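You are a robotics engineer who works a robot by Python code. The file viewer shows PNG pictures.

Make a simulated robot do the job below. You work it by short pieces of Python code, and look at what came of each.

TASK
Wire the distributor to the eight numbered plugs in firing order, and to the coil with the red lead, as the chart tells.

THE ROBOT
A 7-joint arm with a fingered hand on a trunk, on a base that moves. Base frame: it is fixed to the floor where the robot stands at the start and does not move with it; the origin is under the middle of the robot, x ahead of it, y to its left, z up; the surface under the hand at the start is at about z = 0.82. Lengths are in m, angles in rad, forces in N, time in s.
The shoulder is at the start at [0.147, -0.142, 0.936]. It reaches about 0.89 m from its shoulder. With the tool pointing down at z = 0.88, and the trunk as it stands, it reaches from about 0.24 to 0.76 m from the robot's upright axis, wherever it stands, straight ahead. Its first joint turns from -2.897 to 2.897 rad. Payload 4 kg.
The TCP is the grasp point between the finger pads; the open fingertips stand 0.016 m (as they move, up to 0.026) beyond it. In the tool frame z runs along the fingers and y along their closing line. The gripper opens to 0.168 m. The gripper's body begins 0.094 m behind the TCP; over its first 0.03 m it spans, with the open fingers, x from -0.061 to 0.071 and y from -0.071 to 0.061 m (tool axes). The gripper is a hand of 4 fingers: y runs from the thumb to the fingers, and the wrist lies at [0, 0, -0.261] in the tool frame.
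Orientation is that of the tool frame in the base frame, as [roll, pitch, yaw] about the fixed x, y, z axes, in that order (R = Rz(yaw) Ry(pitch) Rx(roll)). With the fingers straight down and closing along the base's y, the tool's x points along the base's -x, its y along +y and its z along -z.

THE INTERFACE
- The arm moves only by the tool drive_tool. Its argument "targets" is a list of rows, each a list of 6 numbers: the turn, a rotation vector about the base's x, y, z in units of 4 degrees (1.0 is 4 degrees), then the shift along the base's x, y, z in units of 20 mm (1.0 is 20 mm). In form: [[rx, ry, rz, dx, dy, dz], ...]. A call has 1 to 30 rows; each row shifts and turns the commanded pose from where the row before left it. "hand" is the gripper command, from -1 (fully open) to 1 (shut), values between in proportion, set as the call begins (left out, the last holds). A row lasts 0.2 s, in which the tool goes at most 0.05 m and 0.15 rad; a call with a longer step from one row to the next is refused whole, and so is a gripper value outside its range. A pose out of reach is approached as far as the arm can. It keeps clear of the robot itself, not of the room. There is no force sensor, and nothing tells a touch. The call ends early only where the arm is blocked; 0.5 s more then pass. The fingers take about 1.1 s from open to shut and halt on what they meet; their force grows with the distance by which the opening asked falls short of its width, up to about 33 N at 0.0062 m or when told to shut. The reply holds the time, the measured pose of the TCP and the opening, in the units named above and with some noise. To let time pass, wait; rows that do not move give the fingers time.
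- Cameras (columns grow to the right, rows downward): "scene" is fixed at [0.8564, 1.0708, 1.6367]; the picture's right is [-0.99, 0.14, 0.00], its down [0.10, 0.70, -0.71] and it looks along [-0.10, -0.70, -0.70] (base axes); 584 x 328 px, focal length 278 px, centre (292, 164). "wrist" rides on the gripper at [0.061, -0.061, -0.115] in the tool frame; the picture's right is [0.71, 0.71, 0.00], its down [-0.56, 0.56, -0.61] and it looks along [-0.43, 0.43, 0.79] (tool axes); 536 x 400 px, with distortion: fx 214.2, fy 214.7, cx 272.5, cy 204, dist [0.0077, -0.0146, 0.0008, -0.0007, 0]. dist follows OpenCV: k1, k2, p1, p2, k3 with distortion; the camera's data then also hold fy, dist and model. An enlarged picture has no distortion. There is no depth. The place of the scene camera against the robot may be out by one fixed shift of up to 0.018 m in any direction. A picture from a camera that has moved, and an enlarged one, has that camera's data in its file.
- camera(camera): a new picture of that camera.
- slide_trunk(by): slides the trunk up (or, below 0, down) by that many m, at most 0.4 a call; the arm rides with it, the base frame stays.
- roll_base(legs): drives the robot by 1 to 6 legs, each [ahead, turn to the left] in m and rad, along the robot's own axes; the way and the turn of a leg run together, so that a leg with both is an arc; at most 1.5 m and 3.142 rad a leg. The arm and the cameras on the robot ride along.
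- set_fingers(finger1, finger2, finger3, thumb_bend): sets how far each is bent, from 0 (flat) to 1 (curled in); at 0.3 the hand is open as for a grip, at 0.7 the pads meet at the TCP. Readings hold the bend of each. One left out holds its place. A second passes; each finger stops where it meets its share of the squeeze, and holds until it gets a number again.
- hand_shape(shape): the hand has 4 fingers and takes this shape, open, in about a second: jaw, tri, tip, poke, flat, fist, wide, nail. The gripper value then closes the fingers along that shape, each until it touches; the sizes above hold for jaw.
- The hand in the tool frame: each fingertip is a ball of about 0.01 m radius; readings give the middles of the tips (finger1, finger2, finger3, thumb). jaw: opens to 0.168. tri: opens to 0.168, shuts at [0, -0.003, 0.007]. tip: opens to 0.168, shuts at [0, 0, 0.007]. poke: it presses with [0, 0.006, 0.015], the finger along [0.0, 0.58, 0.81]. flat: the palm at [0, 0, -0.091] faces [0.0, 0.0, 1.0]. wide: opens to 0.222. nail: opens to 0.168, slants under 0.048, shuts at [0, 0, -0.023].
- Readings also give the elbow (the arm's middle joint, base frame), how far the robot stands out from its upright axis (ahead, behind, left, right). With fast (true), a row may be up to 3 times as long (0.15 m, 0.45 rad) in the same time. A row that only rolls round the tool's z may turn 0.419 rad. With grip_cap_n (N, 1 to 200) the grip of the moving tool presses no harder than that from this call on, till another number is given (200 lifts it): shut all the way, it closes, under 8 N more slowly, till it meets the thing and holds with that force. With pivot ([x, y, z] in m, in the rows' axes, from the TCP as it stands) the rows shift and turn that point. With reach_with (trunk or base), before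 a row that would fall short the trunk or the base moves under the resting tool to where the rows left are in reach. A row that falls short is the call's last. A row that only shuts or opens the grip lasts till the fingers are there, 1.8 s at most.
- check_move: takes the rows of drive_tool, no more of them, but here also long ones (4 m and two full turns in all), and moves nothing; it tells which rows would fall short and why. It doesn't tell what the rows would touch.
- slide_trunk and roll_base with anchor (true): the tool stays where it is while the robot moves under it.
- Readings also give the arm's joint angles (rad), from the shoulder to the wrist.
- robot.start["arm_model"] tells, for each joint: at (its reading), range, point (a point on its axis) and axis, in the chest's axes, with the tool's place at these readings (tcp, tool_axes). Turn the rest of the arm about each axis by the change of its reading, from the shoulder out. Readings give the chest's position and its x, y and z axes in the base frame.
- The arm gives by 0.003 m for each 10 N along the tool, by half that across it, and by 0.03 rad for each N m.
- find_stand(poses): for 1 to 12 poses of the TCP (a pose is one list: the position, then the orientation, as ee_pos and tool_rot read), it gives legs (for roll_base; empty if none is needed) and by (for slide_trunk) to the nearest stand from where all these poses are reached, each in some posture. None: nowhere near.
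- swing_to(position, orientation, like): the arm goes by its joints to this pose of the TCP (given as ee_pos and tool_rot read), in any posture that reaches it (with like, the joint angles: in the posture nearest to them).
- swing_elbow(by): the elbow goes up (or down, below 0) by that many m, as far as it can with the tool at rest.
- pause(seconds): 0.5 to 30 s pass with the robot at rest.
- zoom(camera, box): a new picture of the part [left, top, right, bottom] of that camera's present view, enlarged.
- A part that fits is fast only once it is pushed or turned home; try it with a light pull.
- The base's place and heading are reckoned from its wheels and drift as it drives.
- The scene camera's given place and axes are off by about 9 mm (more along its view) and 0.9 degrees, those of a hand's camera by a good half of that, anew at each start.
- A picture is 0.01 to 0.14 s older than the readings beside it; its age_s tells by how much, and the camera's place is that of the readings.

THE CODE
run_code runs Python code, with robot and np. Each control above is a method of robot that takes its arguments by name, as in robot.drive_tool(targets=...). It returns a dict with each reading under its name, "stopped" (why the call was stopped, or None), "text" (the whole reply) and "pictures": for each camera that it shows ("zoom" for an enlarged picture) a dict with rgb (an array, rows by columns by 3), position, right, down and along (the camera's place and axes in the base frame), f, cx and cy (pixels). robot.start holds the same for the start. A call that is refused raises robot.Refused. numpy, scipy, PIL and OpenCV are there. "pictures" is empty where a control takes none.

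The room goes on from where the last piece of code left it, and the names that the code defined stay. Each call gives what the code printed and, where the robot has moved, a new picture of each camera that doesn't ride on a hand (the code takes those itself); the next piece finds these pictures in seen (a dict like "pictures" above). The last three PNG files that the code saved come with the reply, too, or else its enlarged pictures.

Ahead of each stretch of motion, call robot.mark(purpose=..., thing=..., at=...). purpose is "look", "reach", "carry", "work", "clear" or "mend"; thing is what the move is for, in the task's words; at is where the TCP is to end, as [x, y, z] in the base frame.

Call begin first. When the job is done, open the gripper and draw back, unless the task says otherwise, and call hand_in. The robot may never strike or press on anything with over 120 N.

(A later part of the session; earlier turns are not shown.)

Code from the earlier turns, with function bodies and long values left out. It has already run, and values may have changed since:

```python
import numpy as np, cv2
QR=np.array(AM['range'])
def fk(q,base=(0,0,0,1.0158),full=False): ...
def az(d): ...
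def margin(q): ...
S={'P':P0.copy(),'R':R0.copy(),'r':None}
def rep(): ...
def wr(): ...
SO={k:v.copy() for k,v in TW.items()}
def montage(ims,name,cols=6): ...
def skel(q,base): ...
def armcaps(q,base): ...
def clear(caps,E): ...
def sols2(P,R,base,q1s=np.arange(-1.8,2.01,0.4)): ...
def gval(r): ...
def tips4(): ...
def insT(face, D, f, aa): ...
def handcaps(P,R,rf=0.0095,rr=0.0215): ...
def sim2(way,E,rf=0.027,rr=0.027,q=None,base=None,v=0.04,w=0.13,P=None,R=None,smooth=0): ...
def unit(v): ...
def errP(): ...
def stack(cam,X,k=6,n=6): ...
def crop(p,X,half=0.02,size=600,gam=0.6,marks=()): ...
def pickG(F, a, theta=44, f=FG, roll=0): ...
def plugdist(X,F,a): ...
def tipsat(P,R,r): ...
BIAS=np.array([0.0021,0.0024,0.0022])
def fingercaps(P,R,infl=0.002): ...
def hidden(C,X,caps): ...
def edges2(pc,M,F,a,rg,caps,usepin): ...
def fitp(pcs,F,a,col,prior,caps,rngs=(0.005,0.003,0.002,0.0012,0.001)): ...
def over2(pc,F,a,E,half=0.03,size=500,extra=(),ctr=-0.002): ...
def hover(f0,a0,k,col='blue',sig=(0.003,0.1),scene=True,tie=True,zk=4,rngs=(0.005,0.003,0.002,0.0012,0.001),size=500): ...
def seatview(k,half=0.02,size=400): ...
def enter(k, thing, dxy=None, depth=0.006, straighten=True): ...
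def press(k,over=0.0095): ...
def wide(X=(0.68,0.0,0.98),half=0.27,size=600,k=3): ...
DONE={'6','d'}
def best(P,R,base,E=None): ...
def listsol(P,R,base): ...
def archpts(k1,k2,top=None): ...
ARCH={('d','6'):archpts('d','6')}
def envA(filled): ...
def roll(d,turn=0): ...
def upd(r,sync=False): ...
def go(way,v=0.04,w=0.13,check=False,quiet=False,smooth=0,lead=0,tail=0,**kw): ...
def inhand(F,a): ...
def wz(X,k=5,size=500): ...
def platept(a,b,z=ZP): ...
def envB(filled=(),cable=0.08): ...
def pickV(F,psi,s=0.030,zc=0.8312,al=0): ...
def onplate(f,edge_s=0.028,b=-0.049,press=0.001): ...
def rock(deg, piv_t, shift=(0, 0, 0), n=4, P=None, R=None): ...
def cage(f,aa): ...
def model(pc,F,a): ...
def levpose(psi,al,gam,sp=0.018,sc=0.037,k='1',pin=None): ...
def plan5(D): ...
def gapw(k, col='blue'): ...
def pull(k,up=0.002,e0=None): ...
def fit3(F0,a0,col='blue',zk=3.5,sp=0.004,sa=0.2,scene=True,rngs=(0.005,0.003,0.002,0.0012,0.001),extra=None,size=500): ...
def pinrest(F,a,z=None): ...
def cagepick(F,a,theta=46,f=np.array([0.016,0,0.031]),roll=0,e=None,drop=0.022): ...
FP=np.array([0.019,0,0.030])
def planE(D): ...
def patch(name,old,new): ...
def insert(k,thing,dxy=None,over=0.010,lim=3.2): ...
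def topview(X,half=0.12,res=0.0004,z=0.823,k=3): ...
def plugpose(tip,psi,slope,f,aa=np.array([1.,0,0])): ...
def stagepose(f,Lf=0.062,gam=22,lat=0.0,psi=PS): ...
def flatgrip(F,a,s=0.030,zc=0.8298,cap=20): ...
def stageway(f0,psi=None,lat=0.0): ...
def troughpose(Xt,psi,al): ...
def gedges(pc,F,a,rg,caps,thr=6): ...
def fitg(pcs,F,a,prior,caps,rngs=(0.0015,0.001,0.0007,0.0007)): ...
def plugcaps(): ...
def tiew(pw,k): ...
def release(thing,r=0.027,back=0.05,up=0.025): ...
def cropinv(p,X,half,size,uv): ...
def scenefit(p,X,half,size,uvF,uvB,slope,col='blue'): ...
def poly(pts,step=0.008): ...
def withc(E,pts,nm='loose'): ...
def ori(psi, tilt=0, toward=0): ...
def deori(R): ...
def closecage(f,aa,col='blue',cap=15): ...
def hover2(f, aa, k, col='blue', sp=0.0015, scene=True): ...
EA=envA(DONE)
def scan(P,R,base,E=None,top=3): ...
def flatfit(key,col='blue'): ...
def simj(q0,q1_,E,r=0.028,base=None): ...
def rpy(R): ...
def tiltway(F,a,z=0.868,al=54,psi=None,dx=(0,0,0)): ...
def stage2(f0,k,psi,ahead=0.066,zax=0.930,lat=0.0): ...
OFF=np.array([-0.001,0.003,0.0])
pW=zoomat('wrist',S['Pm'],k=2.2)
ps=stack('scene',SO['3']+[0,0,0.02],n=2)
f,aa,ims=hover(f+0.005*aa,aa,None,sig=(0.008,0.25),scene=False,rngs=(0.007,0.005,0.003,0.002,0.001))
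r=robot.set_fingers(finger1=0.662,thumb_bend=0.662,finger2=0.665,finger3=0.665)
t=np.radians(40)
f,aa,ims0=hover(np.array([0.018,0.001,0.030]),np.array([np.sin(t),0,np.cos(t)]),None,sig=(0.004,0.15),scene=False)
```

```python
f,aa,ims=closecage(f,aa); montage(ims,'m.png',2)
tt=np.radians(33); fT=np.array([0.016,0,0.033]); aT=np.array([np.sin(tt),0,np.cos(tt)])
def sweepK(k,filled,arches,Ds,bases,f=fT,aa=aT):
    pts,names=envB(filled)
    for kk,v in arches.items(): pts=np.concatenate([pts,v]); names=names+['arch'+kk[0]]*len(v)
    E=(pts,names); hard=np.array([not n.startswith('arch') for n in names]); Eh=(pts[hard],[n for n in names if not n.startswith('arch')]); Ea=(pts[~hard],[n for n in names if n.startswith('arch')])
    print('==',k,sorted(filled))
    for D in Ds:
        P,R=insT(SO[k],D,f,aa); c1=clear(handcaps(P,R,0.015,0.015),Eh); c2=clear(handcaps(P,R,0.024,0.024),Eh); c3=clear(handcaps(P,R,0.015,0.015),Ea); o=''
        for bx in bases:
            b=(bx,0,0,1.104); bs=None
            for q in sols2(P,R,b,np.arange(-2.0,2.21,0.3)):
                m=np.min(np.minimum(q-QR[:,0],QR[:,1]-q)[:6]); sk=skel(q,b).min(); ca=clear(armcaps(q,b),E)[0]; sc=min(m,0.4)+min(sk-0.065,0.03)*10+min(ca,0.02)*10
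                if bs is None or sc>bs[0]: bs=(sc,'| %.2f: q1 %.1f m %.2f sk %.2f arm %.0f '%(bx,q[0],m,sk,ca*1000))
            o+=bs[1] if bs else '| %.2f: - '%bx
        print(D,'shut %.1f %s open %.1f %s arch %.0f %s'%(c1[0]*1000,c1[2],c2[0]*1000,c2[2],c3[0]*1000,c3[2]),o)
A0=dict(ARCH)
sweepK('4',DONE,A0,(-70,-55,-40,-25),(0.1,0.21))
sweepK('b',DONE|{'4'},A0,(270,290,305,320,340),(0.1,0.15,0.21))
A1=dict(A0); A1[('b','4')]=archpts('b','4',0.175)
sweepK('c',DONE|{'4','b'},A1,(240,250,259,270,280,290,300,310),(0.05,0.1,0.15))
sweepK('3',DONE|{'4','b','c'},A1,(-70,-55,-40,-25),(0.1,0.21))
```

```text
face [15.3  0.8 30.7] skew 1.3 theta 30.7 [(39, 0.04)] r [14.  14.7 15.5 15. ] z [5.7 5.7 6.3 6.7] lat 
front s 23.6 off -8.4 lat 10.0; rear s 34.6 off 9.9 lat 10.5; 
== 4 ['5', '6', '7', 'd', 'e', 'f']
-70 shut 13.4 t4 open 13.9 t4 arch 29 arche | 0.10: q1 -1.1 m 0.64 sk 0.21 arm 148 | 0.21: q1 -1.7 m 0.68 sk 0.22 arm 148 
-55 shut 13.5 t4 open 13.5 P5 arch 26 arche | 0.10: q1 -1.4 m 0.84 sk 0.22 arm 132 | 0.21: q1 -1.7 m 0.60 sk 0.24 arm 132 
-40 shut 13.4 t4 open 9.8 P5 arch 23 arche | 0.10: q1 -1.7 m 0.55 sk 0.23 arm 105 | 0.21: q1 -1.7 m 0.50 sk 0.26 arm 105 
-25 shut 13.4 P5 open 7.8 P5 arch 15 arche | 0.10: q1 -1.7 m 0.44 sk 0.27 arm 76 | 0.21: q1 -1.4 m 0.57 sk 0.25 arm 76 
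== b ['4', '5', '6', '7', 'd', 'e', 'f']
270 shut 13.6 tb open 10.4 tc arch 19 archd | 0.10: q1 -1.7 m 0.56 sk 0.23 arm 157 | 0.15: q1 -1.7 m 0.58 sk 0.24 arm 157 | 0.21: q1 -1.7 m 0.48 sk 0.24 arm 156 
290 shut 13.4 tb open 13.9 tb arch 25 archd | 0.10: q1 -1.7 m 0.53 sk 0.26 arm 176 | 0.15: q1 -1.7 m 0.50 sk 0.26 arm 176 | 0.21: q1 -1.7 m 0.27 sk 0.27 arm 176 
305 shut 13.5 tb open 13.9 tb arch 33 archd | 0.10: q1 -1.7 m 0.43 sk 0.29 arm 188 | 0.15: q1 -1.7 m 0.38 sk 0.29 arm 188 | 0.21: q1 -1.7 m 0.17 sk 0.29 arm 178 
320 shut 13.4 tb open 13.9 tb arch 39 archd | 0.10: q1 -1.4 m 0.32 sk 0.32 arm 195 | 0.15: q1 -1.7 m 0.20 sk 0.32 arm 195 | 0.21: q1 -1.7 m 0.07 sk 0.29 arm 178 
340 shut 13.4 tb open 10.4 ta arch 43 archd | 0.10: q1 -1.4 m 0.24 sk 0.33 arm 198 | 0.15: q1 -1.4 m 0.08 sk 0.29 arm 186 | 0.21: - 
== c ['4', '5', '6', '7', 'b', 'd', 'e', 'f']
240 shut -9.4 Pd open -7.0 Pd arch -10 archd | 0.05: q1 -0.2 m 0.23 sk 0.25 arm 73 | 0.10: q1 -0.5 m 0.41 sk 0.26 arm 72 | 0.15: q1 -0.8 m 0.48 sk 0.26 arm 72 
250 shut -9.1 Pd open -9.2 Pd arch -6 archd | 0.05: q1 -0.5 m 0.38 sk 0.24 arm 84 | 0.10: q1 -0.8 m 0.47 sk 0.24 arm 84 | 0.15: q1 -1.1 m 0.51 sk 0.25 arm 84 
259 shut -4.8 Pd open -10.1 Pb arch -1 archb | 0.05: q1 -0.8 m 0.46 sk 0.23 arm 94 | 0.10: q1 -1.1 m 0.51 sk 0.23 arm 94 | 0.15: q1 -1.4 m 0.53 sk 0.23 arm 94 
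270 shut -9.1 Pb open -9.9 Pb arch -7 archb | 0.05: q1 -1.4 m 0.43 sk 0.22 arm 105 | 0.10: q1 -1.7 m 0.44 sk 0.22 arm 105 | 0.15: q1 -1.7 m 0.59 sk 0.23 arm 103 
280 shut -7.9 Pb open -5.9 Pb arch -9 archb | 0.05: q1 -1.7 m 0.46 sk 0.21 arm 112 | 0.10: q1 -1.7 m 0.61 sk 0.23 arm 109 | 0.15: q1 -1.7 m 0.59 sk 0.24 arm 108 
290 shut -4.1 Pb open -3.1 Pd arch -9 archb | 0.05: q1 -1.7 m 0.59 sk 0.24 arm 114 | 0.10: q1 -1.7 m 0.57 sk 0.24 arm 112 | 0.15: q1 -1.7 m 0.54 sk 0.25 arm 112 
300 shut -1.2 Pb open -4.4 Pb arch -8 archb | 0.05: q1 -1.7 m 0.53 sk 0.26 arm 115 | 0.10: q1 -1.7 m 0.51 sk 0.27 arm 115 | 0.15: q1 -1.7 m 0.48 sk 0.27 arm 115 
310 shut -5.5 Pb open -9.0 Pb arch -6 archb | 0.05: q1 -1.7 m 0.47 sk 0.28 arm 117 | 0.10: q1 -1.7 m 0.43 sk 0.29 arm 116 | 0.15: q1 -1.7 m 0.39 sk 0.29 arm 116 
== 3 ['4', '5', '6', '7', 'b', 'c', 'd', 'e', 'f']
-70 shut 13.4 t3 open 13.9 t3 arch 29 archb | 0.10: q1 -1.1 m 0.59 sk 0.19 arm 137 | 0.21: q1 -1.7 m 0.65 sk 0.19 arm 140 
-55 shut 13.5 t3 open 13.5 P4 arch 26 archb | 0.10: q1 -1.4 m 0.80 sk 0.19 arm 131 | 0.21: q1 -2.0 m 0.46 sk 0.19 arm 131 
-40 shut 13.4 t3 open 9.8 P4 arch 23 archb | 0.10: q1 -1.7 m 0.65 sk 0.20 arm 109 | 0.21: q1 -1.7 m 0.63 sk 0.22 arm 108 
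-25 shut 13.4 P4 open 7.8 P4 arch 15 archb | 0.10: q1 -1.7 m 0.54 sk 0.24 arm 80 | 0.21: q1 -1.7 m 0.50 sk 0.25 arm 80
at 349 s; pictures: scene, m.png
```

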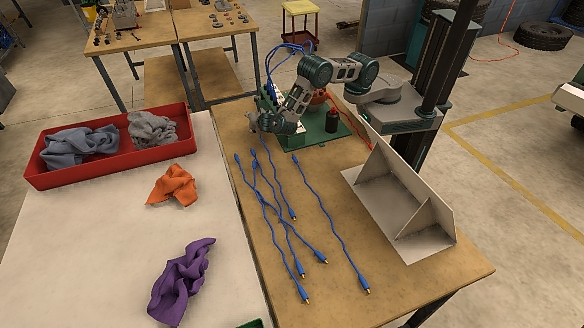

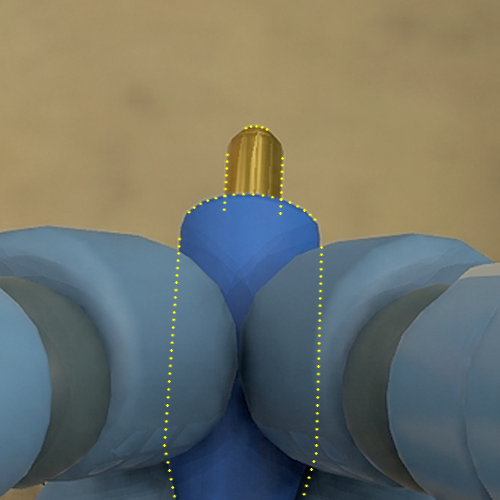

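```python
A2=dict(A0); A2[('c','3')]=archpts('c','3',0.175)
sweepK('c',DONE,A0,(270,280,290,300,310,320,335),(0.1,0.15,0.21))
sweepK('4',DONE|{'3','c','b'},A2,(-35,-10,12,35,150,170,192,215,235),(0.15,0.21,0.26))
sweepK('b',DONE|{'3','c'},A2,(290,305,320,335,350),(0.05,0.1,0.15))
```

```text
== c ['5', '6', '7', 'd', 'e', 'f']
270 shut -0.1 Pd open -6.8 Pd arch 3 archd | 0.10: q1 -1.7 m 0.44 sk 0.22 arm 150 | 0.15: q1 -1.7 m 0.59 sk 0.23 arm 148 | 0.21: q1 -1.7 m 0.60 sk 0.23 arm 147 
280 shut 1.4 Pd open -5.3 Pd arch 7 archd | 0.10: q1 -1.7 m 0.61 sk 0.23 arm 156 | 0.15: q1 -1.7 m 0.59 sk 0.24 arm 155 | 0.21: q1 -1.7 m 0.51 sk 0.24 arm 154 
290 shut 2.5 Pd open -3.1 Pd arch 9 archd | 0.10: q1 -1.7 m 0.57 sk 0.24 arm 161 | 0.15: q1 -1.7 m 0.54 sk 0.25 arm 161 | 0.21: q1 -1.7 m 0.40 sk 0.25 arm 160 
300 shut 3.9 Pd open 0.3 Pd arch 11 archd | 0.10: q1 -1.7 m 0.51 sk 0.27 arm 166 | 0.15: q1 -1.7 m 0.48 sk 0.27 arm 165 | 0.21: q1 -1.7 m 0.32 sk 0.27 arm 165 
310 shut 6.0 Pd open 3.9 Pd arch 13 archd | 0.10: q1 -1.7 m 0.43 sk 0.29 arm 169 | 0.15: q1 -1.7 m 0.39 sk 0.29 arm 169 | 0.21: q1 -1.7 m 0.25 sk 0.29 arm 170 
320 shut 8.4 Pd open 7.7 Pd arch 16 archd | 0.10: q1 -1.4 m 0.44 sk 0.31 arm 172 | 0.15: q1 -1.7 m 0.28 sk 0.31 arm 172 | 0.21: q1 -1.7 m 0.18 sk 0.29 arm 173 
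335 shut 8.2 Pd open 7.2 Pd arch 15 archd | 0.10: q1 -1.4 m 0.40 sk 0.33 arm 173 | 0.15: q1 -1.4 m 0.25 sk 0.29 arm 173 | 0.21: q1 -1.4 m 0.08 sk 0.25 arm 146 
== 4 ['3', '5', '6', '7', 'b', 'c', 'd', 'e', 'f']
-35 shut -7.6 P3 open -8.9 P3 arch -14 archc | 0.15: q1 -1.7 m 0.49 sk 0.26 arm 31 | 0.21: q1 -1.7 m 0.46 sk 0.27 arm 30 | 0.26: q1 -1.7 m 0.43 sk 0.25 arm 30 
-10 shut 6.6 P5 open 0.9 P5 arch -10 archc | 0.15: q1 -1.1 m 0.61 sk 0.27 arm -3 | 0.21: q1 -1.4 m 0.47 sk 0.25 arm -3 | 0.26: q1 -1.4 m 0.38 sk 0.22 arm -2 
12 shut 3.2 P3 open 2.5 P5 arch -30 archc | 0.15: q1 -0.8 m 0.51 sk 0.26 arm -9 | 0.21: q1 -1.1 m 0.51 sk 0.23 arm -9 | 0.26: q1 1.6 m 0.35 sk 0.39 arm -10 
35 shut 4.0 Pe open 1.4 P3 arch -39 archd | 0.15: q1 -0.5 m 0.53 sk 0.28 arm -18 | 0.21: q1 -0.8 m 0.53 sk 0.23 arm -17 | 0.26: q1 1.6 m 0.49 sk 0.42 arm -19 
150 shut -3.9 P5 open -8.3 P5 arch -5 arche | 0.15: q1 -0.2 m 0.03 sk 0.31 arm -3 | 0.21: q1 -0.5 m 0.17 sk 0.26 arm 35 | 0.26: q1 -0.8 m 0.22 sk 0.21 arm 45 
170 shut 6.6 P3 open 0.9 P3 arch 2 arche | 0.15: q1 0.1 m 0.07 sk 0.35 arm 5 | 0.21: q1 -0.2 m 0.30 sk 0.30 arm 45 | 0.26: q1 -0.8 m 0.20 sk 0.21 arm 40 
192 shut 3.2 P5 open 2.5 P3 arch 3 archc | 0.15: q1 0.1 m 0.07 sk 0.34 arm 5 | 0.21: q1 0.4 m 0.26 sk 0.39 arm 37 | 0.26: q1 0.7 m 0.29 sk 0.41 arm 25 
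215 shut 7.1 P5 open 1.4 P5 arch 1 archc | 0.15: - | 0.21: - | 0.26: q1 0.1 m 0.38 sk 0.33 arm 13 
235 shut -4.6 P3 open -9.1 P3 arch -5 archc | 0.15: - | 0.21: q1 -0.2 m 0.16 sk 0.28 arm 45 | 0.26: q1 0.1 m 0.48 sk 0.33 arm 13 
== b ['3', '5', '6', '7', 'c', 'd', 'e', 'f']
290 shut -9.8 Pc open -9.8 Pc arch -8 archc | 0.05: q1 -1.7 m 0.55 sk 0.26 arm 130 | 0.10: q1 -1.7 m 0.53 sk 0.26 arm 131 | 0.15: q1 -1.7 m 0.50 sk 0.26 arm 131 
305 shut -4.4 Pc open -9.9 Pc arch -1 archc | 0.05: q1 -1.7 m 0.46 sk 0.29 arm 145 | 0.10: q1 -1.7 m 0.43 sk 0.29 arm 145 | 0.15: q1 -1.7 m 0.38 sk 0.29 arm 145 
320 shut 1.3 Pc open -5.9 Pc arch 5 archc | 0.05: q1 -1.4 m 0.51 sk 0.32 arm 155 | 0.10: q1 -1.4 m 0.32 sk 0.32 arm 155 | 0.15: q1 -1.7 m 0.20 sk 0.32 arm 154 
335 shut 2.2 Pc open -2.9 Pc arch 9 archc | 0.05: q1 -1.4 m 0.41 sk 0.35 arm 162 | 0.10: q1 -1.4 m 0.30 sk 0.33 arm 161 | 0.15: q1 -1.4 m 0.15 sk 0.29 arm 160 
350 shut 4.9 Pc open 1.8 Pc arch 12 archc | 0.05: q1 -1.1 m 0.35 sk 0.34 arm 166 | 0.10: q1 -1.1 m 0.20 sk 0.30 arm 165 | 0.15: q1 -1.1 m 0.09 sk 0.27 arm 163 
at 349 s; pictures: none, as the robot has not moved
```

```python
t=np.radians(29); f=np.array([0.0135,0.0005,0.032]); aa=np.array([np.sin(t),0,np.cos(t)])
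Pi,Ri=insT(SO['c']+OFF+[0,0,0.0235],312,f,aa); print(Pi,deori(Ri),listsol(Pi,Ri,S['base']))
way=[(S['P']+[-0.004,0.015,0.05],ori(283,50,283),0.025),(np.array([0.835,0.07,1.0]),ori(268,28,283),0.04),(np.array([0.76,0.14,1.06]),ori(235,8,300),0.04),(np.array([0.66,0.14,1.08]),ori(190,12,340),0.04),(np.array([0.595,0.05,1.075]),ori(152,24,315),0.04),(Pi+[-0.012,0.022,0.035],Ri,0.03),(Pi+[0,0,0.001],Ri,0.013)]
for i in range(2,len(way)+1): sim2(way[:i],EA,rf=0.015,rr=0.015)
go(way,check=True,smooth=1,w=0.13)
```

```text
[ 0.5821 -0.0501  1.0153] (np.float64(132.0), np.float64(29.0), np.float64(312.0)) -1.8:0.21 -1.6:0.30 -1.4:0.19 -1.2:0.08 0.8:0.08 1.0:0.18 1.2:0.07
rows 5 unreached 0 margin 0.18 skel 0.207 arm (0.047, 'link1', 'tcoil') hand (0.032, 'lobe', 'plate', array([ 0.869, -0.012,  0.872])) q [-0.3  -0.2   0.52  1.53  0.99  1.   -2.69]
rows 10 unreached 0 margin 0.18 skel 0.208 arm (0.047, 'link1', 'tcoil') hand (0.0321, 'lobe', 'plate', array([ 0.869, -0.012,  0.873])) q [-0.34 -0.1   0.09  1.77  0.45  1.24 -1.73]
rows 17 unreached 0 margin 0.18 skel 0.208 arm (0.047, 'link1', 'tcoil') hand (0.0321, 'lobe', 'plate', array([ 0.869, -0.012,  0.872])) q [-0.53  0.03 -0.41  2.2   0.43  1.19 -0.87]
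rows 22 unreached 0 margin 0.10 skel 0.208 arm (0.047, 'link1', 'tcoil') hand (0.0321, 'lobe', 'plate', array([ 0.869, -0.012,  0.873])) q [-0.76  0.2  -0.69  2.47  0.96  1.07 -0.66]
rows 25 unreached 0 margin 0.00 skel 0.208 arm (0.047, 'link1', 'tcoil') hand (0.0321, 'lobe', 'plate', array([ 0.869, -0.012,  0.873])) q [-0.98  1.34 -0.68  2.57  0.32  0.78 -0.59]
rows 26 unreached 0 margin 0.00 skel 0.208 arm (0.047, 'link1', 'tcoil') hand (0.0118, 'tip2', 'Pd', array([ 0.582, -0.05 ,  1.016])) q [-1.04  1.57 -0.48  2.57  0.18  0.56 -0.6 ]
30 every row is in reach
fingertips at the last pose, as now bent (base frame): [[0.586, -0.039, 1.007], [0.598, -0.052, 1.017], [0.583, -0.067, 1.017], [0.57, -0.052, 1.006]]
at 349 s; pictures: scene
```

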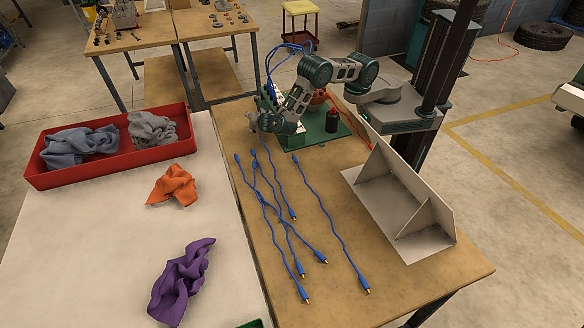

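```python
qa=sim2(way[:4],EA,rf=0.015,rr=0.015,smooth=1)
Pp_=Pi+[-0.006,0.008,0.028]
for q1 in (-1.5,-1.6,-1.7):
    qb=sols2(Pp_,Ri,S['base'],[q1])[0]; print(np.round(qb,2),margin(qb)); o=simj(qa,qb,EA,r=0.015)
print(o[::3]); print([deori(fk(qa+(qb-qa)*t,S['base'])[1]) for t in (0.25,0.5,0.75)])
q=sim2([(Pi,Ri),(Pi-[0,0,0.035],Ri)],EA,rf=0.015,rr=0.015,q=qb,P=Pp_,R=Ri)
```

```text
rows 17 unreached 0 margin 0.20 skel 0.208 arm (0.047, 'link1', 'tcoil') hand (0.0323, 'lobe', 'plate', array([ 0.868, -0.01 ,  0.877])) q [-0.53  0.04 -0.41  2.2   0.43  1.18 -0.87]
[-1.5   1.92 -0.25  2.29  0.25  0.62 -0.56] 0.27798231927344386
arm (0.058, 'link1', 'coil') hand (0.022, 'tip2', 'Pd')
[-1.6   1.99 -0.19  2.23  0.26  0.62 -0.54] 0.33189778669462155
arm (0.058, 'link1', 'coil') hand (0.022, 'tip2', 'Pd')
[-1.7   2.06 -0.13  2.18  0.28  0.62 -0.52] 0.29975178146133175
arm (0.058, 'link1', 'coil') hand (0.022, 'tip2', 'Pd')
[[ 0.66    0.14    1.0799]
 [ 0.6683  0.1361  1.0753]
 [ 0.6712  0.1267  1.0706]
 [ 0.6686  0.1116  1.066 ]
 [ 0.6605  0.0909  1.0615]
 [ 0.6469  0.0649  1.0569]
 [ 0.6282  0.0338  1.0523]
 [ 0.6044 -0.002   1.0478]
 [ 0.5761 -0.0421  1.0433]]
[(np.float64(175.5), np.float64(16.4), np.float64(333.8)), (np.float64(161.0), np.float64(20.7), np.float64(326.9)), (np.float64(146.5), np.float64(24.9), np.float64(319.5))]
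rows 2 unreached 0 margin 0.28 skel 0.286 arm (0.156, 'j6', 'archd') hand (0.0023, 'tipt', 'tb', array([ 0.582, -0.05 ,  0.98 ])) q [-1.68  2.08  0.    2.28  0.23  0.39 -0.48]
at 349 s; pictures: none, as the robot has not moved
```

```python
def swing(P,R,q1,rr=0.015):
    qb=sols2(P,R,S['base'],[q1])[0]
    d=(qb[6]-S['q'][6]); 
    for k in (-1,1):
        if abs(d+k*2*np.pi)<abs(d) and abs(qb[6]+k*2*np.pi)<2.98: qb[6]+=k*2*np.pi
    simj(S['q'],qb,EA,r=rr)
    r=robot.swing_to(position=list(map(float,P)),orientation=rpy(R),like=list(map(float,qb))); upd(r); S['P']=P.copy(); S['R']=R.copy(); rep()
    if r['stopped']: print('STOPPED',r['text'][:300]); upd(r,True)
robot.mark(purpose='carry',thing='blue lead plug to distributor tower c',at=list(map(float,Pi)))
go(way[:4],smooth=1,w=0.13)
swing(Pp_,Ri,-1.6)
go([(Pi-errP()*[1,1,0],Ri,0.013)],quiet=True)
f,aa,ims=hover(f,aa,'c'); cage(f,aa)
montage(ims+[wide((0.68,0.15,0.93),half=0.28,k=2.5,size=500)],'m.png',3)
```

```text
t 353.5 pos [0.6611 0.14   1.0803] err mm [1.1 0.  0.3] deg [-0.01 -0.26 -0.32] q [-0.56  0.09 -0.41  2.19  0.42  1.18 -0.88] base [ 0.2078 -0.0001  0.0025  1.1045] bend [0.68, 0.67, 0.67, 0.67]
arm (0.06, 'link1', 'coil') hand (0.022, 'tip2', 'Pd')
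t 357.5 pos [ 0.577  -0.042   1.0441] err mm [0.9 0.1 0.8] deg [-0.13 -0.09 -0.17] q [-1.58  1.97 -0.2   2.25  0.26  0.62 -0.55] base [0.2079 0.     0.0025 1.1041] bend [0.69, 0.67, 0.67, 0.67]
wrist hole off [-0.5  2.5] sc 89; scene hole off [-0.1  0.1] sc 50; 
face [10.7 -1.2 36.4] skew -0.2 theta 29.6 [(35, 0.08), (50, 0.14)] r [13.7 14.5 15.5 13.5] z [6.1 7.1 6.3 5.7] lat 
tip-hole [-0.9 -1.1  6.1] lean [-0.6  0.3]
front s 27.0 off -14.3 lat 9.5; rear s 36.5 off 4.1 lat 10.3;
at 359 s; pictures: scene, m.png
```

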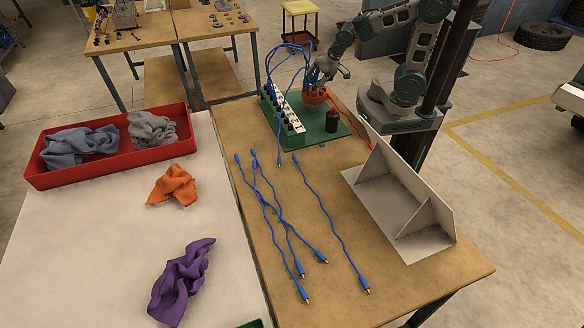

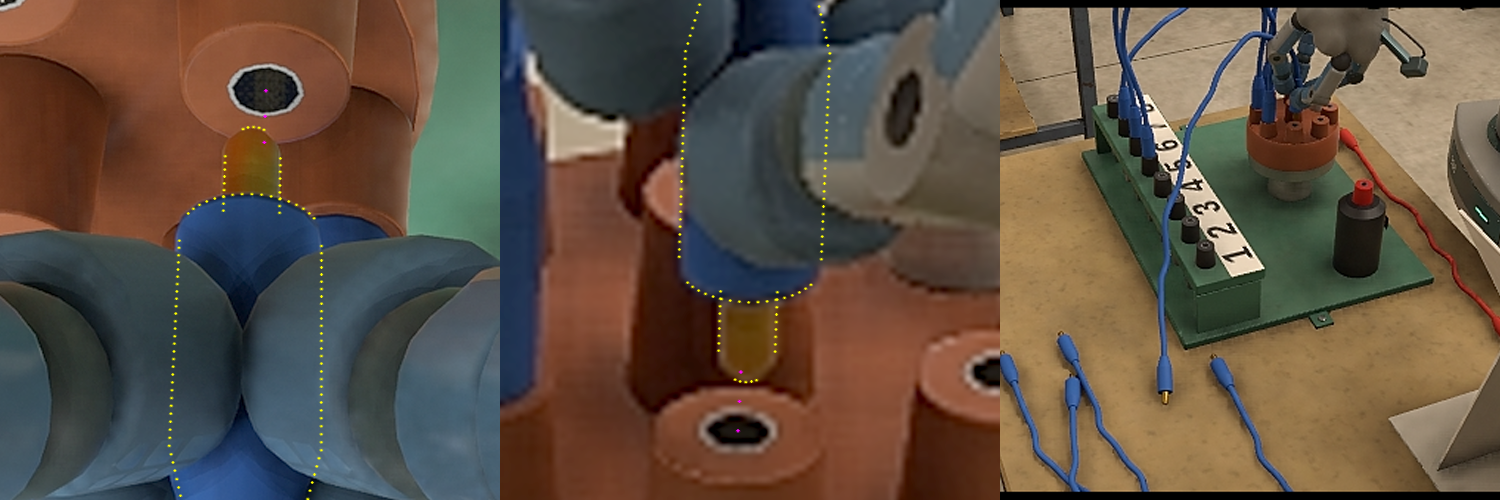

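```python
BIAS[:]=errP()
insert('c','blue lead plug into distributor tower c')
```

```text
entered, extra give mm -0.0 r [13.7 14.5 15.5 13.5] z [6.1 7.1 6.3 5.7] lat 
pressed, give mm 9.4 xy [0.2 0.3] r [13.7 14.5 15.5 14.9] z [6.1 7.1 6.3 5. ] lat
at 362 s; pictures: scene, m.png
```

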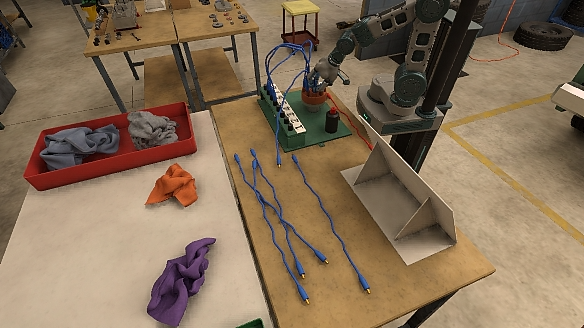

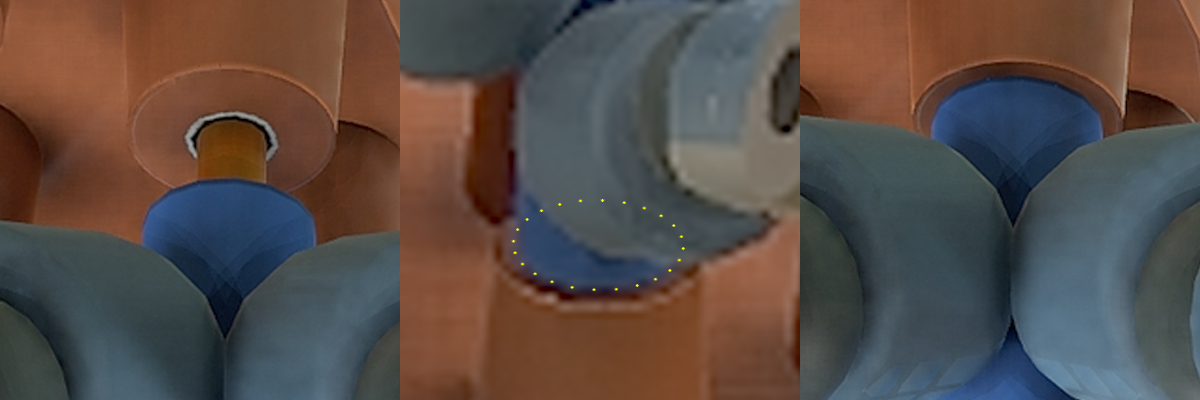

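```python
pull('c'); i1=gapw('c'); i2=seatview('c')
zt=S['R'][:,2]; h=unit(zt*[1,1,0]); sim2([(S['P']+[0,0,0.045]-0.04*h,S['R'])],EA)
montage([i1,i2],'m.png',2)
```

```text
pull, err z mm -2.7 r [13.7 14.5 15.5 14.2] z [6.1 7.1 6.3 6.1] lat 
rows 2 unreached 0 margin 0.21 skel 0.269 arm (0.161, 'link1', 'chart') hand (0.0129, 'tip2', 'Pd', array([ 0.578, -0.045,  1.001])) q [-1.63  1.95 -0.29  2.34  0.3   0.61 -0.49]
at 363 s; pictures: scene, m.png
```

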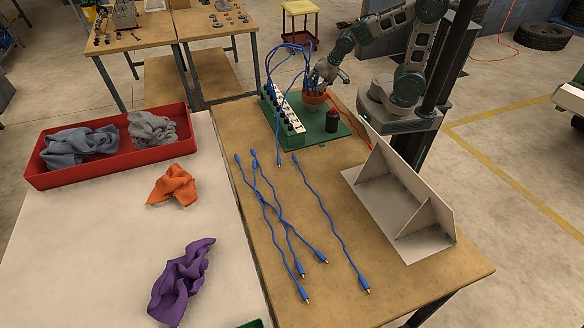

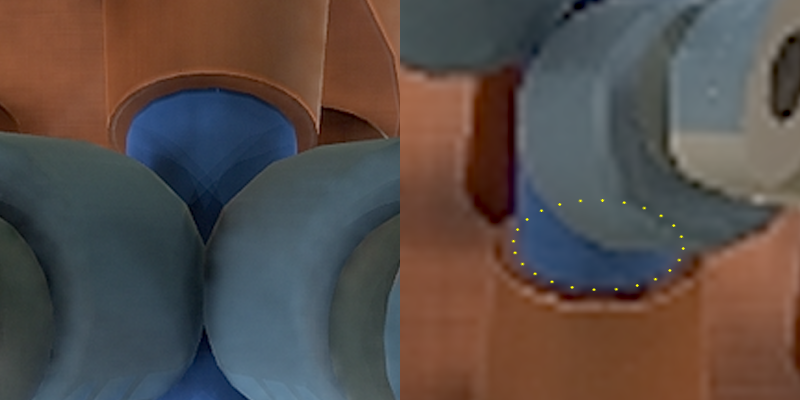

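```python
DONE.add('c'); EA=envA(DONE)
release('blue lead plug in distributor tower c',r=0.026,back=0.045)
pW=wr(); ps=stack('scene',np.array([0.7,0.1,0.95]),k=2.8,n=2)
montage([crop(ps,np.array([0.7,0.1,0.95]),half=0.22,size=800,gam=0.9),cv2.resize(pW['rgb'],None,fx=1.4,fy=1.4)],'m.png',2)
```

```text
Traceback (most recent call last):
  File "code244", line 2, in <module>
    release('blue lead plug in distributor tower c',r=0.026,back=0.045)
    ~~~~~~~^^^^^^^^^^^^^^^^^^^^^^^^^^^^^^^^^^^^^^^^^^^^^^^^^^^^^^^^^^^^
  File "code189", line 6, in release
    go(way,lead=2,hand=gval(r),smooth=1)
    ~~^^^^^^^^^^^^^^^^^^^^^^^^^^^^^^^^^^
  File "code113", line 9, in go
    if 'every row is in reach' not in tx: raise RuntimeError('not run: '+tx[:400])
                                          ^^^^^^^^^^^^^^^^^^^^^^^^^^^^^^^^^^^^^^^^
RuntimeError: not run: would fall short: row 7, 8 (row 7: the arm would meet the robot's body; short by 0.006 m and 0.0 rad; another posture of the arm reaches the last pose; with reach_with the robot looks for a place from which the rows are in reach)
fingertips at the last pose, as now bent (base frame): [[0.555, -0.006, 1.025], [0.568, -0.018, 1.034], [0.552, -0.033, 1.035], [0.54, -0.018, 1.025]]
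at 363 s; pictures: scene
```

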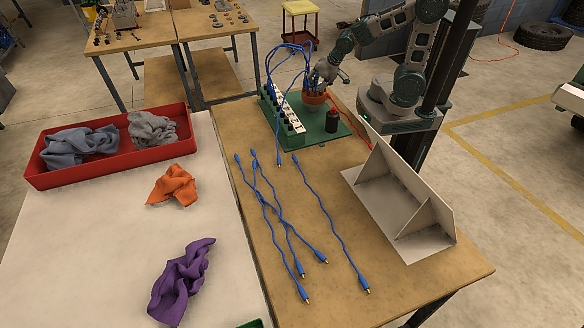

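```python
P0=S['P']; h=az(312); R_=S['R']
way=[(P0+[0,0,0.012]-0.005*h,R_,0.008),(P0+[0,0,0.03]-0.018*h+[0.002,0.002,0],R_,0.014),(P0+[0,0,0.06]-0.028*h+[0.003,0.012,0],R_,0.022)]
robot.mark(purpose='clear',thing='blue lead plug in distributor tower c',at=list(map(float,way[-1][0])))
go(way,lead=2,hand=gval(0.026),smooth=1)
pW=wr(); ps=stack('scene',np.array([0.7,0.1,0.95]),k=2.8,n=2)
montage([crop(ps,np.array([0.7,0.1,0.95]),half=0.22,size=800,gam=0.9),cv2.resize(pW['rgb'],None,fx=1.4,fy=1.4)],'m.png',2)
```

```text
Traceback (most recent call last):
  File "code245", line 4, in <module>
    go(way,lead=2,hand=gval(0.026),smooth=1)
    ~~^^^^^^^^^^^^^^^^^^^^^^^^^^^^^^^^^^^^^^
  File "code113", line 9, in go
    if 'every row is in reach' not in tx: raise RuntimeError('not run: '+tx[:400])
                                          ^^^^^^^^^^^^^^^^^^^^^^^^^^^^^^^^^^^^^^^^
RuntimeError: not run: would fall short: row 8 (row 8: the arm would meet the robot's body; short by 0.014 m and 0.0 rad; another posture of the arm reaches the last pose; with reach_with the robot looks for a place from which the rows are in reach)
fingertips at the last pose, as now bent (base frame): [[0.57, -0.006, 1.045], [0.582, -0.018, 1.054], [0.566, -0.033, 1.055], [0.555, -0.018, 1.045]]
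at 363 s; pictures: scene
```

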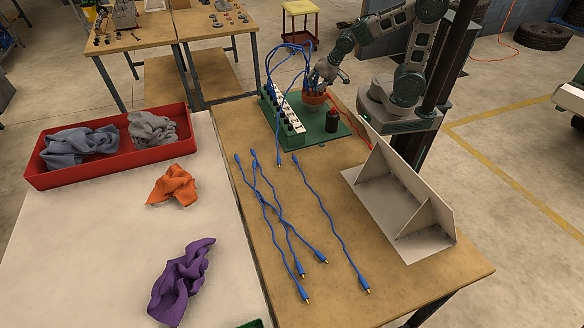

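```python
print(S['r']['elbow'],S['q'],deori(S['R']))
cands={}
for nm,(dx,dy,dz,tl) in dict(a=(-0.016,0.02,0.04,29),b=(-0.02,0.035,0.045,22),c=(-0.015,0.05,0.05,18),d=(-0.01,0.07,0.06,14)).items():
    way=[(P0+[0,0,0.012]-0.005*h,R_,0.008),(P0+[0,0,0.028]-0.018*h,ori(132,29-(29-tl)*0.3,312),0.014),(P0+[dx,dy,dz],ori(130,tl,312),0.022)]; cands[nm]=way
    print(nm,end=' '); go(way,lead=2,smooth=1,check=True)
```

```text
[0.2816, 0.1619, 1.3689] [-1.539  1.976 -0.113  2.349  0.209  0.419 -0.513] (np.float64(131.9), np.float64(29.6), np.float64(312.4))
a 7 every row is in reach
fingertips at the last pose, as now bent (base frame): [[0.57, -0.019, 1.025], [0.582, -0.032, 1.034], [0.565, -0.046, 1.035], [0.555, -0.031, 1.025]]
b 8 every row is in reach
fingertips at the last pose, as now bent (base frame): [[0.565, -0.003, 1.031], [0.578, -0.016, 1.038], [0.561, -0.031, 1.039], [0.55, -0.015, 1.031]]
c 9 every row is in reach
fingertips at the last pose, as now bent (base frame): [[0.569, 0.012, 1.037], [0.583, -0.001, 1.042], [0.566, -0.016, 1.043], [0.554, 0.001, 1.036]]
d 10 every row is in reach
fingertips at the last pose, as now bent (base frame): [[0.574, 0.033, 1.047], [0.588, 0.019, 1.051], [0.571, 0.004, 1.052], [0.559, 0.021, 1.047]]
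at 363 s; pictures: scene
```

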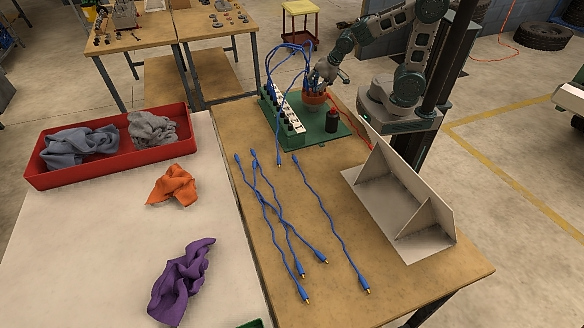

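```python
way=cands['b']; robot.mark(purpose='clear',thing='blue lead plug in distributor tower c',at=list(map(float,way[-1][0])))
go(way,lead=2,hand=gval(0.026),smooth=1)
pW=wr(); ps=stack('scene',np.array([0.7,0.1,0.95]),k=2.8,n=2); X=np.array([0.78,0.25,0.83]); p=stack('scene',X,n=3)
montage([crop(ps,np.array([0.7,0.1,0.95]),half=0.22,size=800,gam=0.9),crop(p,X,half=0.06,size=800,gam=0.8)],'m.png',2)
```

```text
t 365.3 pos [ 0.5626 -0.0127  1.0415] err mm [1.  1.1 1.5] deg [-0.   -0.18  0.11] q [-1.54  1.92 -0.24  2.23  0.24  0.78 -0.49] base [0.2084 0.0004 0.0026 1.104 ] bend [0.62, 0.62, 0.62, 0.62]
at 365 s; pictures: scene, m.png
```

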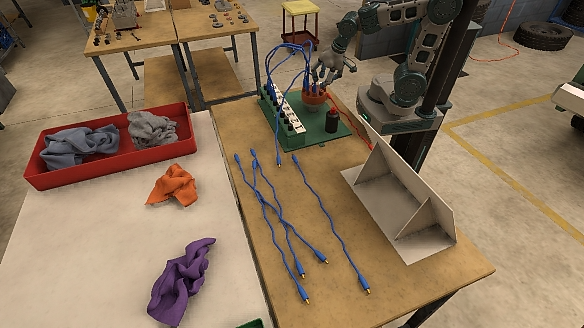

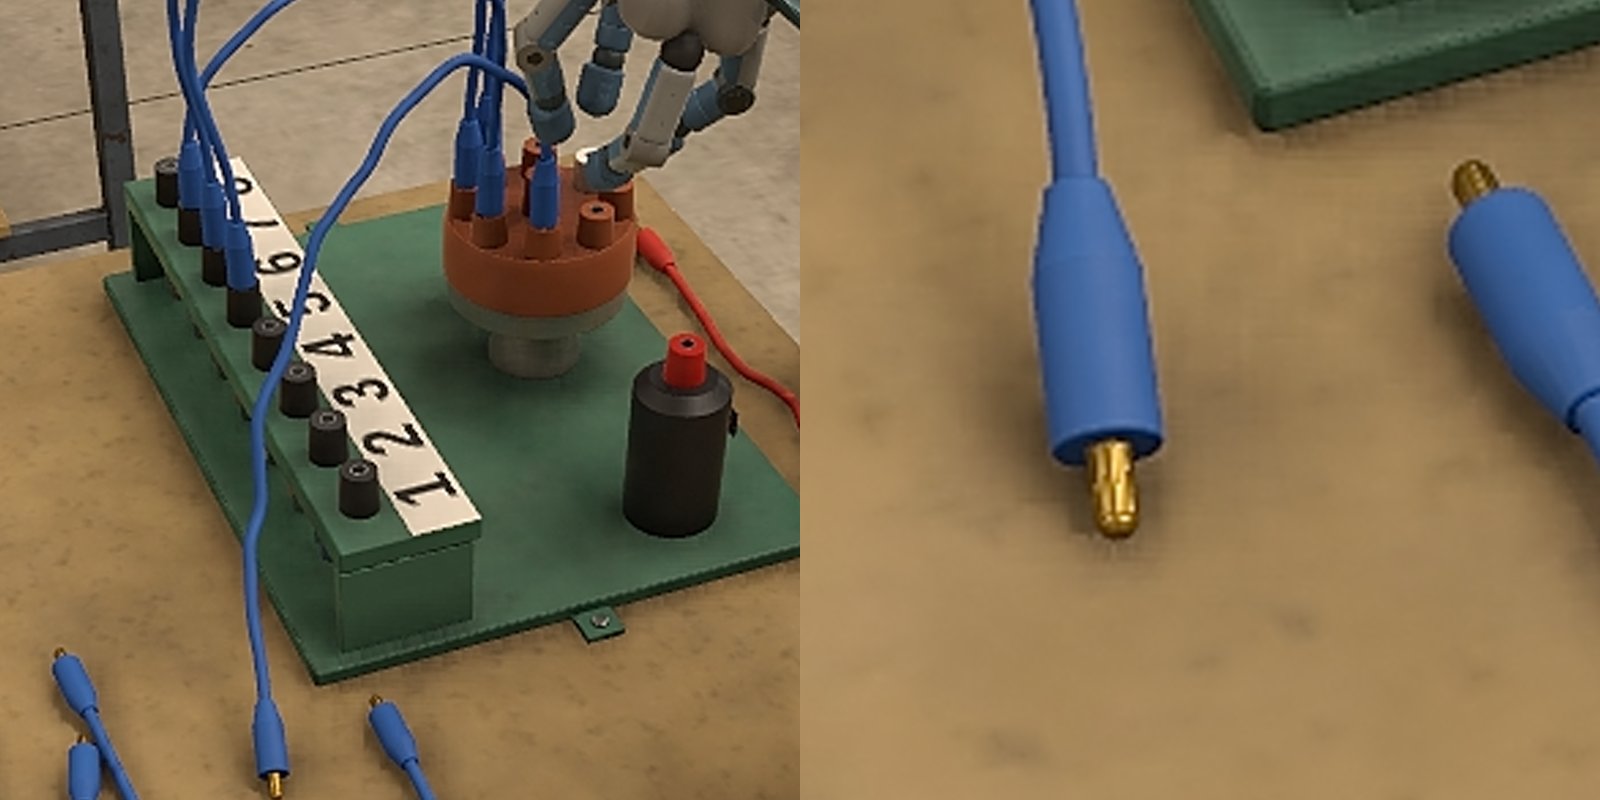

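```python
F2,a2,im=scenefit(p,X,0.06,800,(308,442),(277,185),28); montage([im],'m.png')
Pk,Rk=pickG(F2+OFF,a2,44,f=FP); print(Pk,deori(Rk),listsol(Pk,Rk,S['base']),clear(handcaps(Pk,Rk,0.028,0.028),EA))
cabH=poly([SO['c']+[0,0,0.043],(0.59,-0.05,1.04),(0.62,-0.02,1.075),(0.66,0.02,1.06),(0.72,0.08,0.99),(0.765,0.15,0.91),F2-0.06*a2])
E2=withc(EA,cabH); Ph=Pk+[0,0,0.04]
way=[(np.array([0.58,0.07,1.08]),ori(122,12,330),0.035),(np.array([0.66,0.19,1.04]),ori(102,10,40),0.04),(np.array([0.76,0.245,0.96]),ori(88,16,80),0.04),(Ph,Rk,0.025)]
for i in range(1,5): sim2(way[:i],E2,rf=0.028,rr=0.028)
go(way,check=True,smooth=1)
```

```text
F [0.7946 0.2541 0.8271] heading 88.8 slope 22.2 [(116, 0.1)]
[0.793  0.2276 0.8469] (np.float64(88.8), np.float64(23.8), np.float64(88.8)) -1.4:0.71 -1.2:0.83 -1.0:0.90 -0.8:0.84 -0.6:0.73 -0.4:0.67 -0.2:0.65 -0.0:0.68 0.2:0.75 0.4:0.87 0.6:1.03 0.8:1.01 1.0:0.89 (-0.001663111436011843, 'prox3', 'sup')
rows 2 unreached 0 margin 0.36 skel 0.26 arm (0.159, 'link1', 'chart') hand (0.0137, 'dist2', 'loose', array([ 0.564, -0.003,  1.045])) q [-1.52  1.75 -0.21  2.02  0.14  1.13 -0.13]
rows 6 unreached 0 margin 0.36 skel 0.197 arm (0.15, 'link1', 'chart') hand (0.0137, 'dist2', 'loose', array([ 0.564, -0.003,  1.045])) q [-1.44  1.51  0.08  1.85 -0.26  1.07  0.74]
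rows 8 unreached 0 margin 0.36 skel 0.199 arm (0.135, 'link1', 'chart') hand (0.0137, 'dist2', 'loose', array([ 0.564, -0.003,  1.045])) q [-1.2   1.24  0.51  1.58 -0.5   0.96  1.2 ]
rows 10 unreached 0 margin 0.36 skel 0.198 arm (0.081, 'j5', 'loose') hand (-0.005, 'prox3', 'plate', array([0.793, 0.228, 0.887])) q [-1.05  1.2   0.75  1.51 -0.64  0.83  1.14]
15 every row is in reach
fingertips at the last pose, as now bent (base frame): [[0.811, 0.246, 0.889], [0.811, 0.213, 0.873], [0.775, 0.214, 0.874], [0.775, 0.248, 0.888]]
at 365 s; pictures: scene, m.png
```

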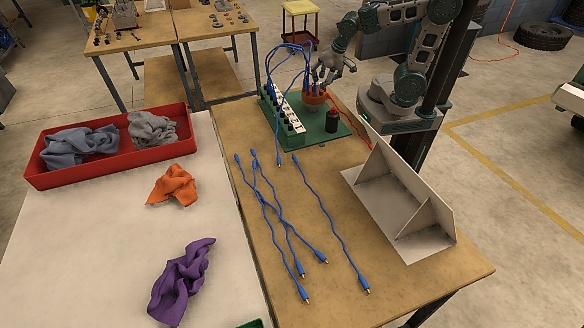

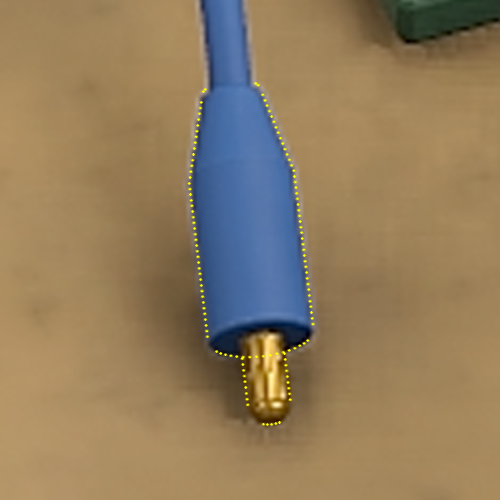

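```python
EO=(EA[0]+OFF,EA[1])
for th in (44,47,50):
    for rl in (-8,0,8):
        for ff in (FP,np.array([0.021,0,0.028])):
            Pk,Rk=pickG(F2+OFF,a2,th,f=ff,roll=rl); tz=[X[2] for k,X in tipsat(Pk,Rk,0.026).items()]
            c=min(clear(handcaps(Pk+[0,0.4*dz,dz],Rk,0.026,0.026),EO) for dz in (0,0.01,0.02,0.03,0.045))
            print(th,rl,ff,deori(Rk),'min tip z %.4f'%min(tz),'clear %.1f'%(c[0]*1000),c[1:])
```

```text
44 -8 [0.019 0.    0.03 ] (np.float64(93.4), np.float64(24.7), np.float64(75.4)) min tip z 0.8312 clear -5.1 ('prox3', 'plate')
44 -8 [0.021 0.    0.028] (np.float64(93.4), np.float64(24.7), np.float64(75.4)) min tip z 0.8286 clear -5.1 ('prox3', 'plate')
44 0 [0.019 0.    0.03 ] (np.float64(88.8), np.float64(23.8), np.float64(88.8)) min tip z 0.8335 clear -0.7 ('prox3', 'plate')
44 0 [0.021 0.    0.028] (np.float64(88.8), np.float64(23.8), np.float64(88.8)) min tip z 0.8309 clear -0.9 ('prox3', 'plate')
44 8 [0.019 0.    0.03 ] (np.float64(84.2), np.float64(24.7), np.float64(102.2)) min tip z 0.8312 clear 1.4 ('prox3', 'sup')
44 8 [0.021 0.    0.028] (np.float64(84.2), np.float64(24.7), np.float64(102.2)) min tip z 0.8286 clear 0.7 ('prox3', 'sup')
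47 -8 [0.019 0.    0.03 ] (np.float64(93.2), np.float64(21.8), np.float64(72.9)) min tip z 0.8335 clear -4.9 ('prox3', 'plate')
47 -8 [0.021 0.    0.028] (np.float64(93.2), np.float64(21.8), np.float64(72.9)) min tip z 0.8309 clear -5.0 ('prox3', 'plate')
47 0 [0.019 0.    0.03 ] (np.float64(88.8), np.float64(20.8), np.float64(88.8)) min tip z 0.8358 clear -0.4 ('prox3', 'plate')
47 0 [0.021 0.    0.028] (np.float64(88.8), np.float64(20.8), np.float64(88.8)) min tip z 0.8332 clear -0.2 ('prox3', 'plate')
47 8 [0.019 0.    0.03 ] (np.float64(84.4), np.float64(21.8), np.float64(104.7)) min tip z 0.8335 clear 2.8 ('prox3', 'sup')
47 8 [0.021 0.    0.028] (np.float64(84.4), np.float64(21.8), np.float64(104.7)) min tip z 0.8309 clear 1.9 ('prox3', 'sup')
50 -8 [0.019 0.    0.03 ] (np.float64(93.0), np.float64(19.1), np.float64(69.8)) min tip z 0.8357 clear -4.7 ('prox3', 'plate')
50 -8 [0.021 0.    0.028] (np.float64(93.0), np.float64(19.1), np.float64(69.8)) min tip z 0.8332 clear -4.8 ('prox3', 'plate')
50 0 [0.019 0.    0.03 ] (np.float64(88.8), np.float64(17.8), np.float64(88.8)) min tip z 0.8380 clear 0.4 ('prox3', 'plate')
50 0 [0.021 0.    0.028] (np.float64(88.8), np.float64(17.8), np.float64(88.8)) min tip z 0.8355 clear 0.1 ('prox3', 'plate')
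50 8 [0.019 0.    0.03 ] (np.float64(84.6), np.float64(19.1), np.float64(107.9)) min tip z 0.8357 clear 4.4 ('prox3', 'sup')
50 8 [0.021 0.    0.028] (np.float64(84.6), np.float64(19.1), np.float64(107.9)) min tip z 0.8332 clear 3.4 ('prox3', 'sup')
at 365 s; pictures: none, as the robot has not moved
```

```python
for th,rl in ((47,15),(48,18),(49,22)):
    Pk,Rk=pickG(F2+OFF,a2,th,f=FP,roll=rl); tz=[X[2] for k,X in tipsat(Pk,Rk,0.027).items()]
    c=min(clear(handcaps(Pk-dz*Rk[:,2]+[0,0.4*dz,0],Rk,0.027,0.027),EO) for dz in (0,0.01,0.02,0.03,0.045))
    print(th,rl,deori(Rk),'min tip z %.4f'%min(tz),'clear %.1f'%(c[0]*1000),c[1:])
Pk,Rk=pickG(F2+OFF,a2,48,f=FP,roll=18); Ph=Pk-0.04*Rk[:,2]+[0,0.016,0]
way=[(np.array([0.58,0.07,1.08]),ori(122,12,330),0.035),(np.array([0.67,0.20,1.05]),ori(102,8,60),0.04),(np.array([0.775,0.255,0.98]),ori(85,16,110),0.04),(Ph+[0,0.008,0.03],Rk,0.03),(Ph,Rk,0.02)]
E2=withc(EO,cabH)
for i in range(3,6): sim2(way[:i],E2,rf=0.027,rr=0.027)
q=sim2(way,E2,rf=0.027,rr=0.027,smooth=1); print(clear(handcaps(Ph,Rk,0.027,0.027),EO))
go(way,check=True,smooth=1)
```

```text
47 15 (np.float64(80.6), np.float64(24.3), np.float64(116.3)) min tip z 0.8312 clear 4.8 ('prox3', 'sup')
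48 18 (np.float64(79.0), np.float64(24.9), np.float64(121.9)) min tip z 0.8312 clear 6.9 ('prox3', 'sup')
49 22 (np.float64(77.0), np.float64(26.4), np.float64(128.3)) min tip z 0.8309 clear 9.7 ('prox3', 'plate')
rows 9 unreached 0 margin 0.36 skel 0.206 arm (0.108, 'link1', 'coil') hand (0.0144, 'dist2', 'loose', array([ 0.564, -0.003,  1.045])) q [-0.98  0.98  0.6   1.36 -0.75  1.18  1.56]
rows 10 unreached 0 margin 0.36 skel 0.205 arm (0.069, 'link1', 'coil') hand (0.0145, 'dist2', 'loose', array([ 0.564, -0.003,  1.045])) q [-0.67  0.72  0.87  1.21 -0.97  1.14  1.81]
rows 11 unreached 0 margin 0.36 skel 0.206 arm (0.07, 'link1', 'coil') hand (0.0143, 'dist2', 'loose', array([ 0.564, -0.003,  1.045])) q [-0.73  0.8   0.93  1.22 -0.87  1.11  1.67]
rows 11 unreached 0 margin 0.37 skel 0.208 arm (0.072, 'link1', 'coil') hand (0.0172, 'prox3', 'plate', array([0.805, 0.231, 0.885])) q [-0.73  0.8   0.93  1.22 -0.87  1.11  1.68]
(0.017248913716913342, 'prox3', 'plate')
16 every row is in reach
fingertips at the last pose, as now bent (base frame): [[0.824, 0.247, 0.88], [0.817, 0.214, 0.868], [0.783, 0.219, 0.879], [0.79, 0.253, 0.89]]
at 365 s; pictures: scene
```

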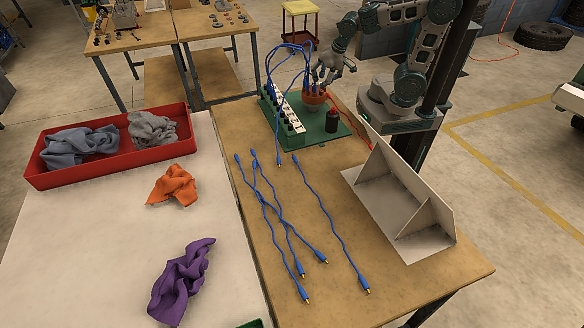

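```python
robot.mark(purpose='reach',thing="blue lead's free plug, for numbered plug 3",at=list(map(float,Pk)))
go(way,smooth=1,hand=gval(0.027))
F2w,a2w,ims=fit3(F2+OFF,a2,extra=pinrest,scene=False); montage(ims+[wide(F2,half=0.1,k=5,size=500)],'m.png',2)
```

```text
t 368.9 pos [0.8049 0.2312 0.8853] err mm [-0.   0.7  0.6] deg [ 0.19 -0.23  0.19] q [-0.74  0.81  0.92  1.22 -0.87  1.11  1.67] base [ 0.2086 -0.001   0.0025  1.1016] bend [0.62, 0.62, 0.62, 0.62]
F [0.7947 0.2567 0.8275] heading 89.8 slope 26.6 cone z 0.8454 [(94, 0.07)]
at 369 s; pictures: scene, m.png
```

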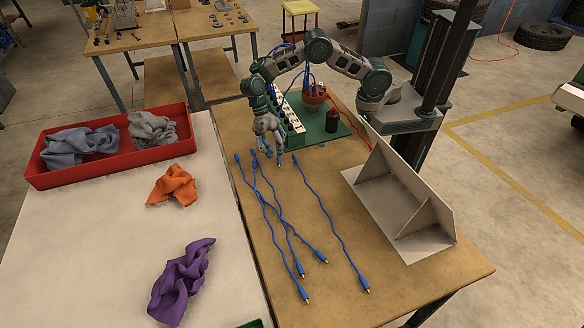

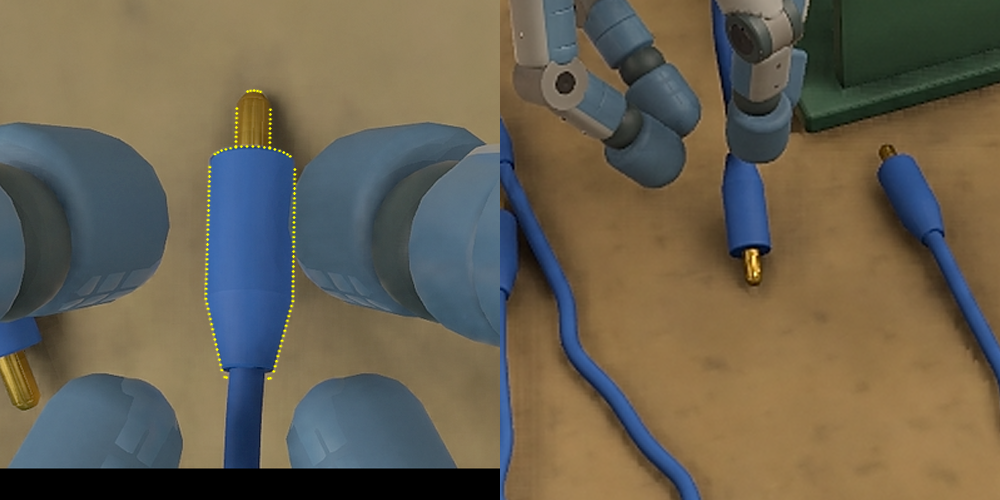

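```python
def cagepick2(F,a,theta=45,f=FP,roll=0,r=0.027):
    Pk,Rk=pickG(F,a,theta,f=f,roll=roll); e=errP(); EO=(EA[0]+OFF,EA[1]); n=-Rk[:,2]; n=unit(n-a*(n@a)*0.5)
    c=min(clear(handcaps(Pk+d*n,Rk,r,r),EO) for d in (0,0.01,0.02)); zt=min(X[2] for X in tipsat(Pk,Rk,r).values())
    print(deori(Rk),'min tip z %.4f'%zt,c)
    if c[0]<0.002 or zt<0.8295: raise RuntimeError('tight')
    go([(Pk-e+0.02*n,Rk,0.018),(Pk-e,Rk,0.009)],quiet=True); print('resid',np.round((S['Pm']-Pk)*1000,1))
    t=np.radians(theta); return hover(np.array(f),np.array([np.sin(t),0,np.cos(t)]),None,col=COL,sig=(0.003,0.08),scene=False)
COL='blue'
f,aa,ims=cagepick2(F2w,unit(a2w*0.7+a2*0.3),theta=46,roll=17); cage(f,aa); montage(ims,'m.png',2)
```

```text
(np.float64(79.6), np.float64(23.3), np.float64(121.6)) min tip z 0.8329 (0.007685405615586383, 'prox3', 'sup')
resid [-0.7 -1.  -1.3]

face [20.1 -0.4 31.2] skew 0.2 theta 44.1 [(83, 0.04)] r [25.8 27.2 25.8 26.1] z [6.7 7.1 7.4 6.8] lat 
front s 18.8 off -15.7 lat 18.4; rear s 44.2 off 11.2 lat 18.8;
at 370 s; pictures: scene, m.png
```

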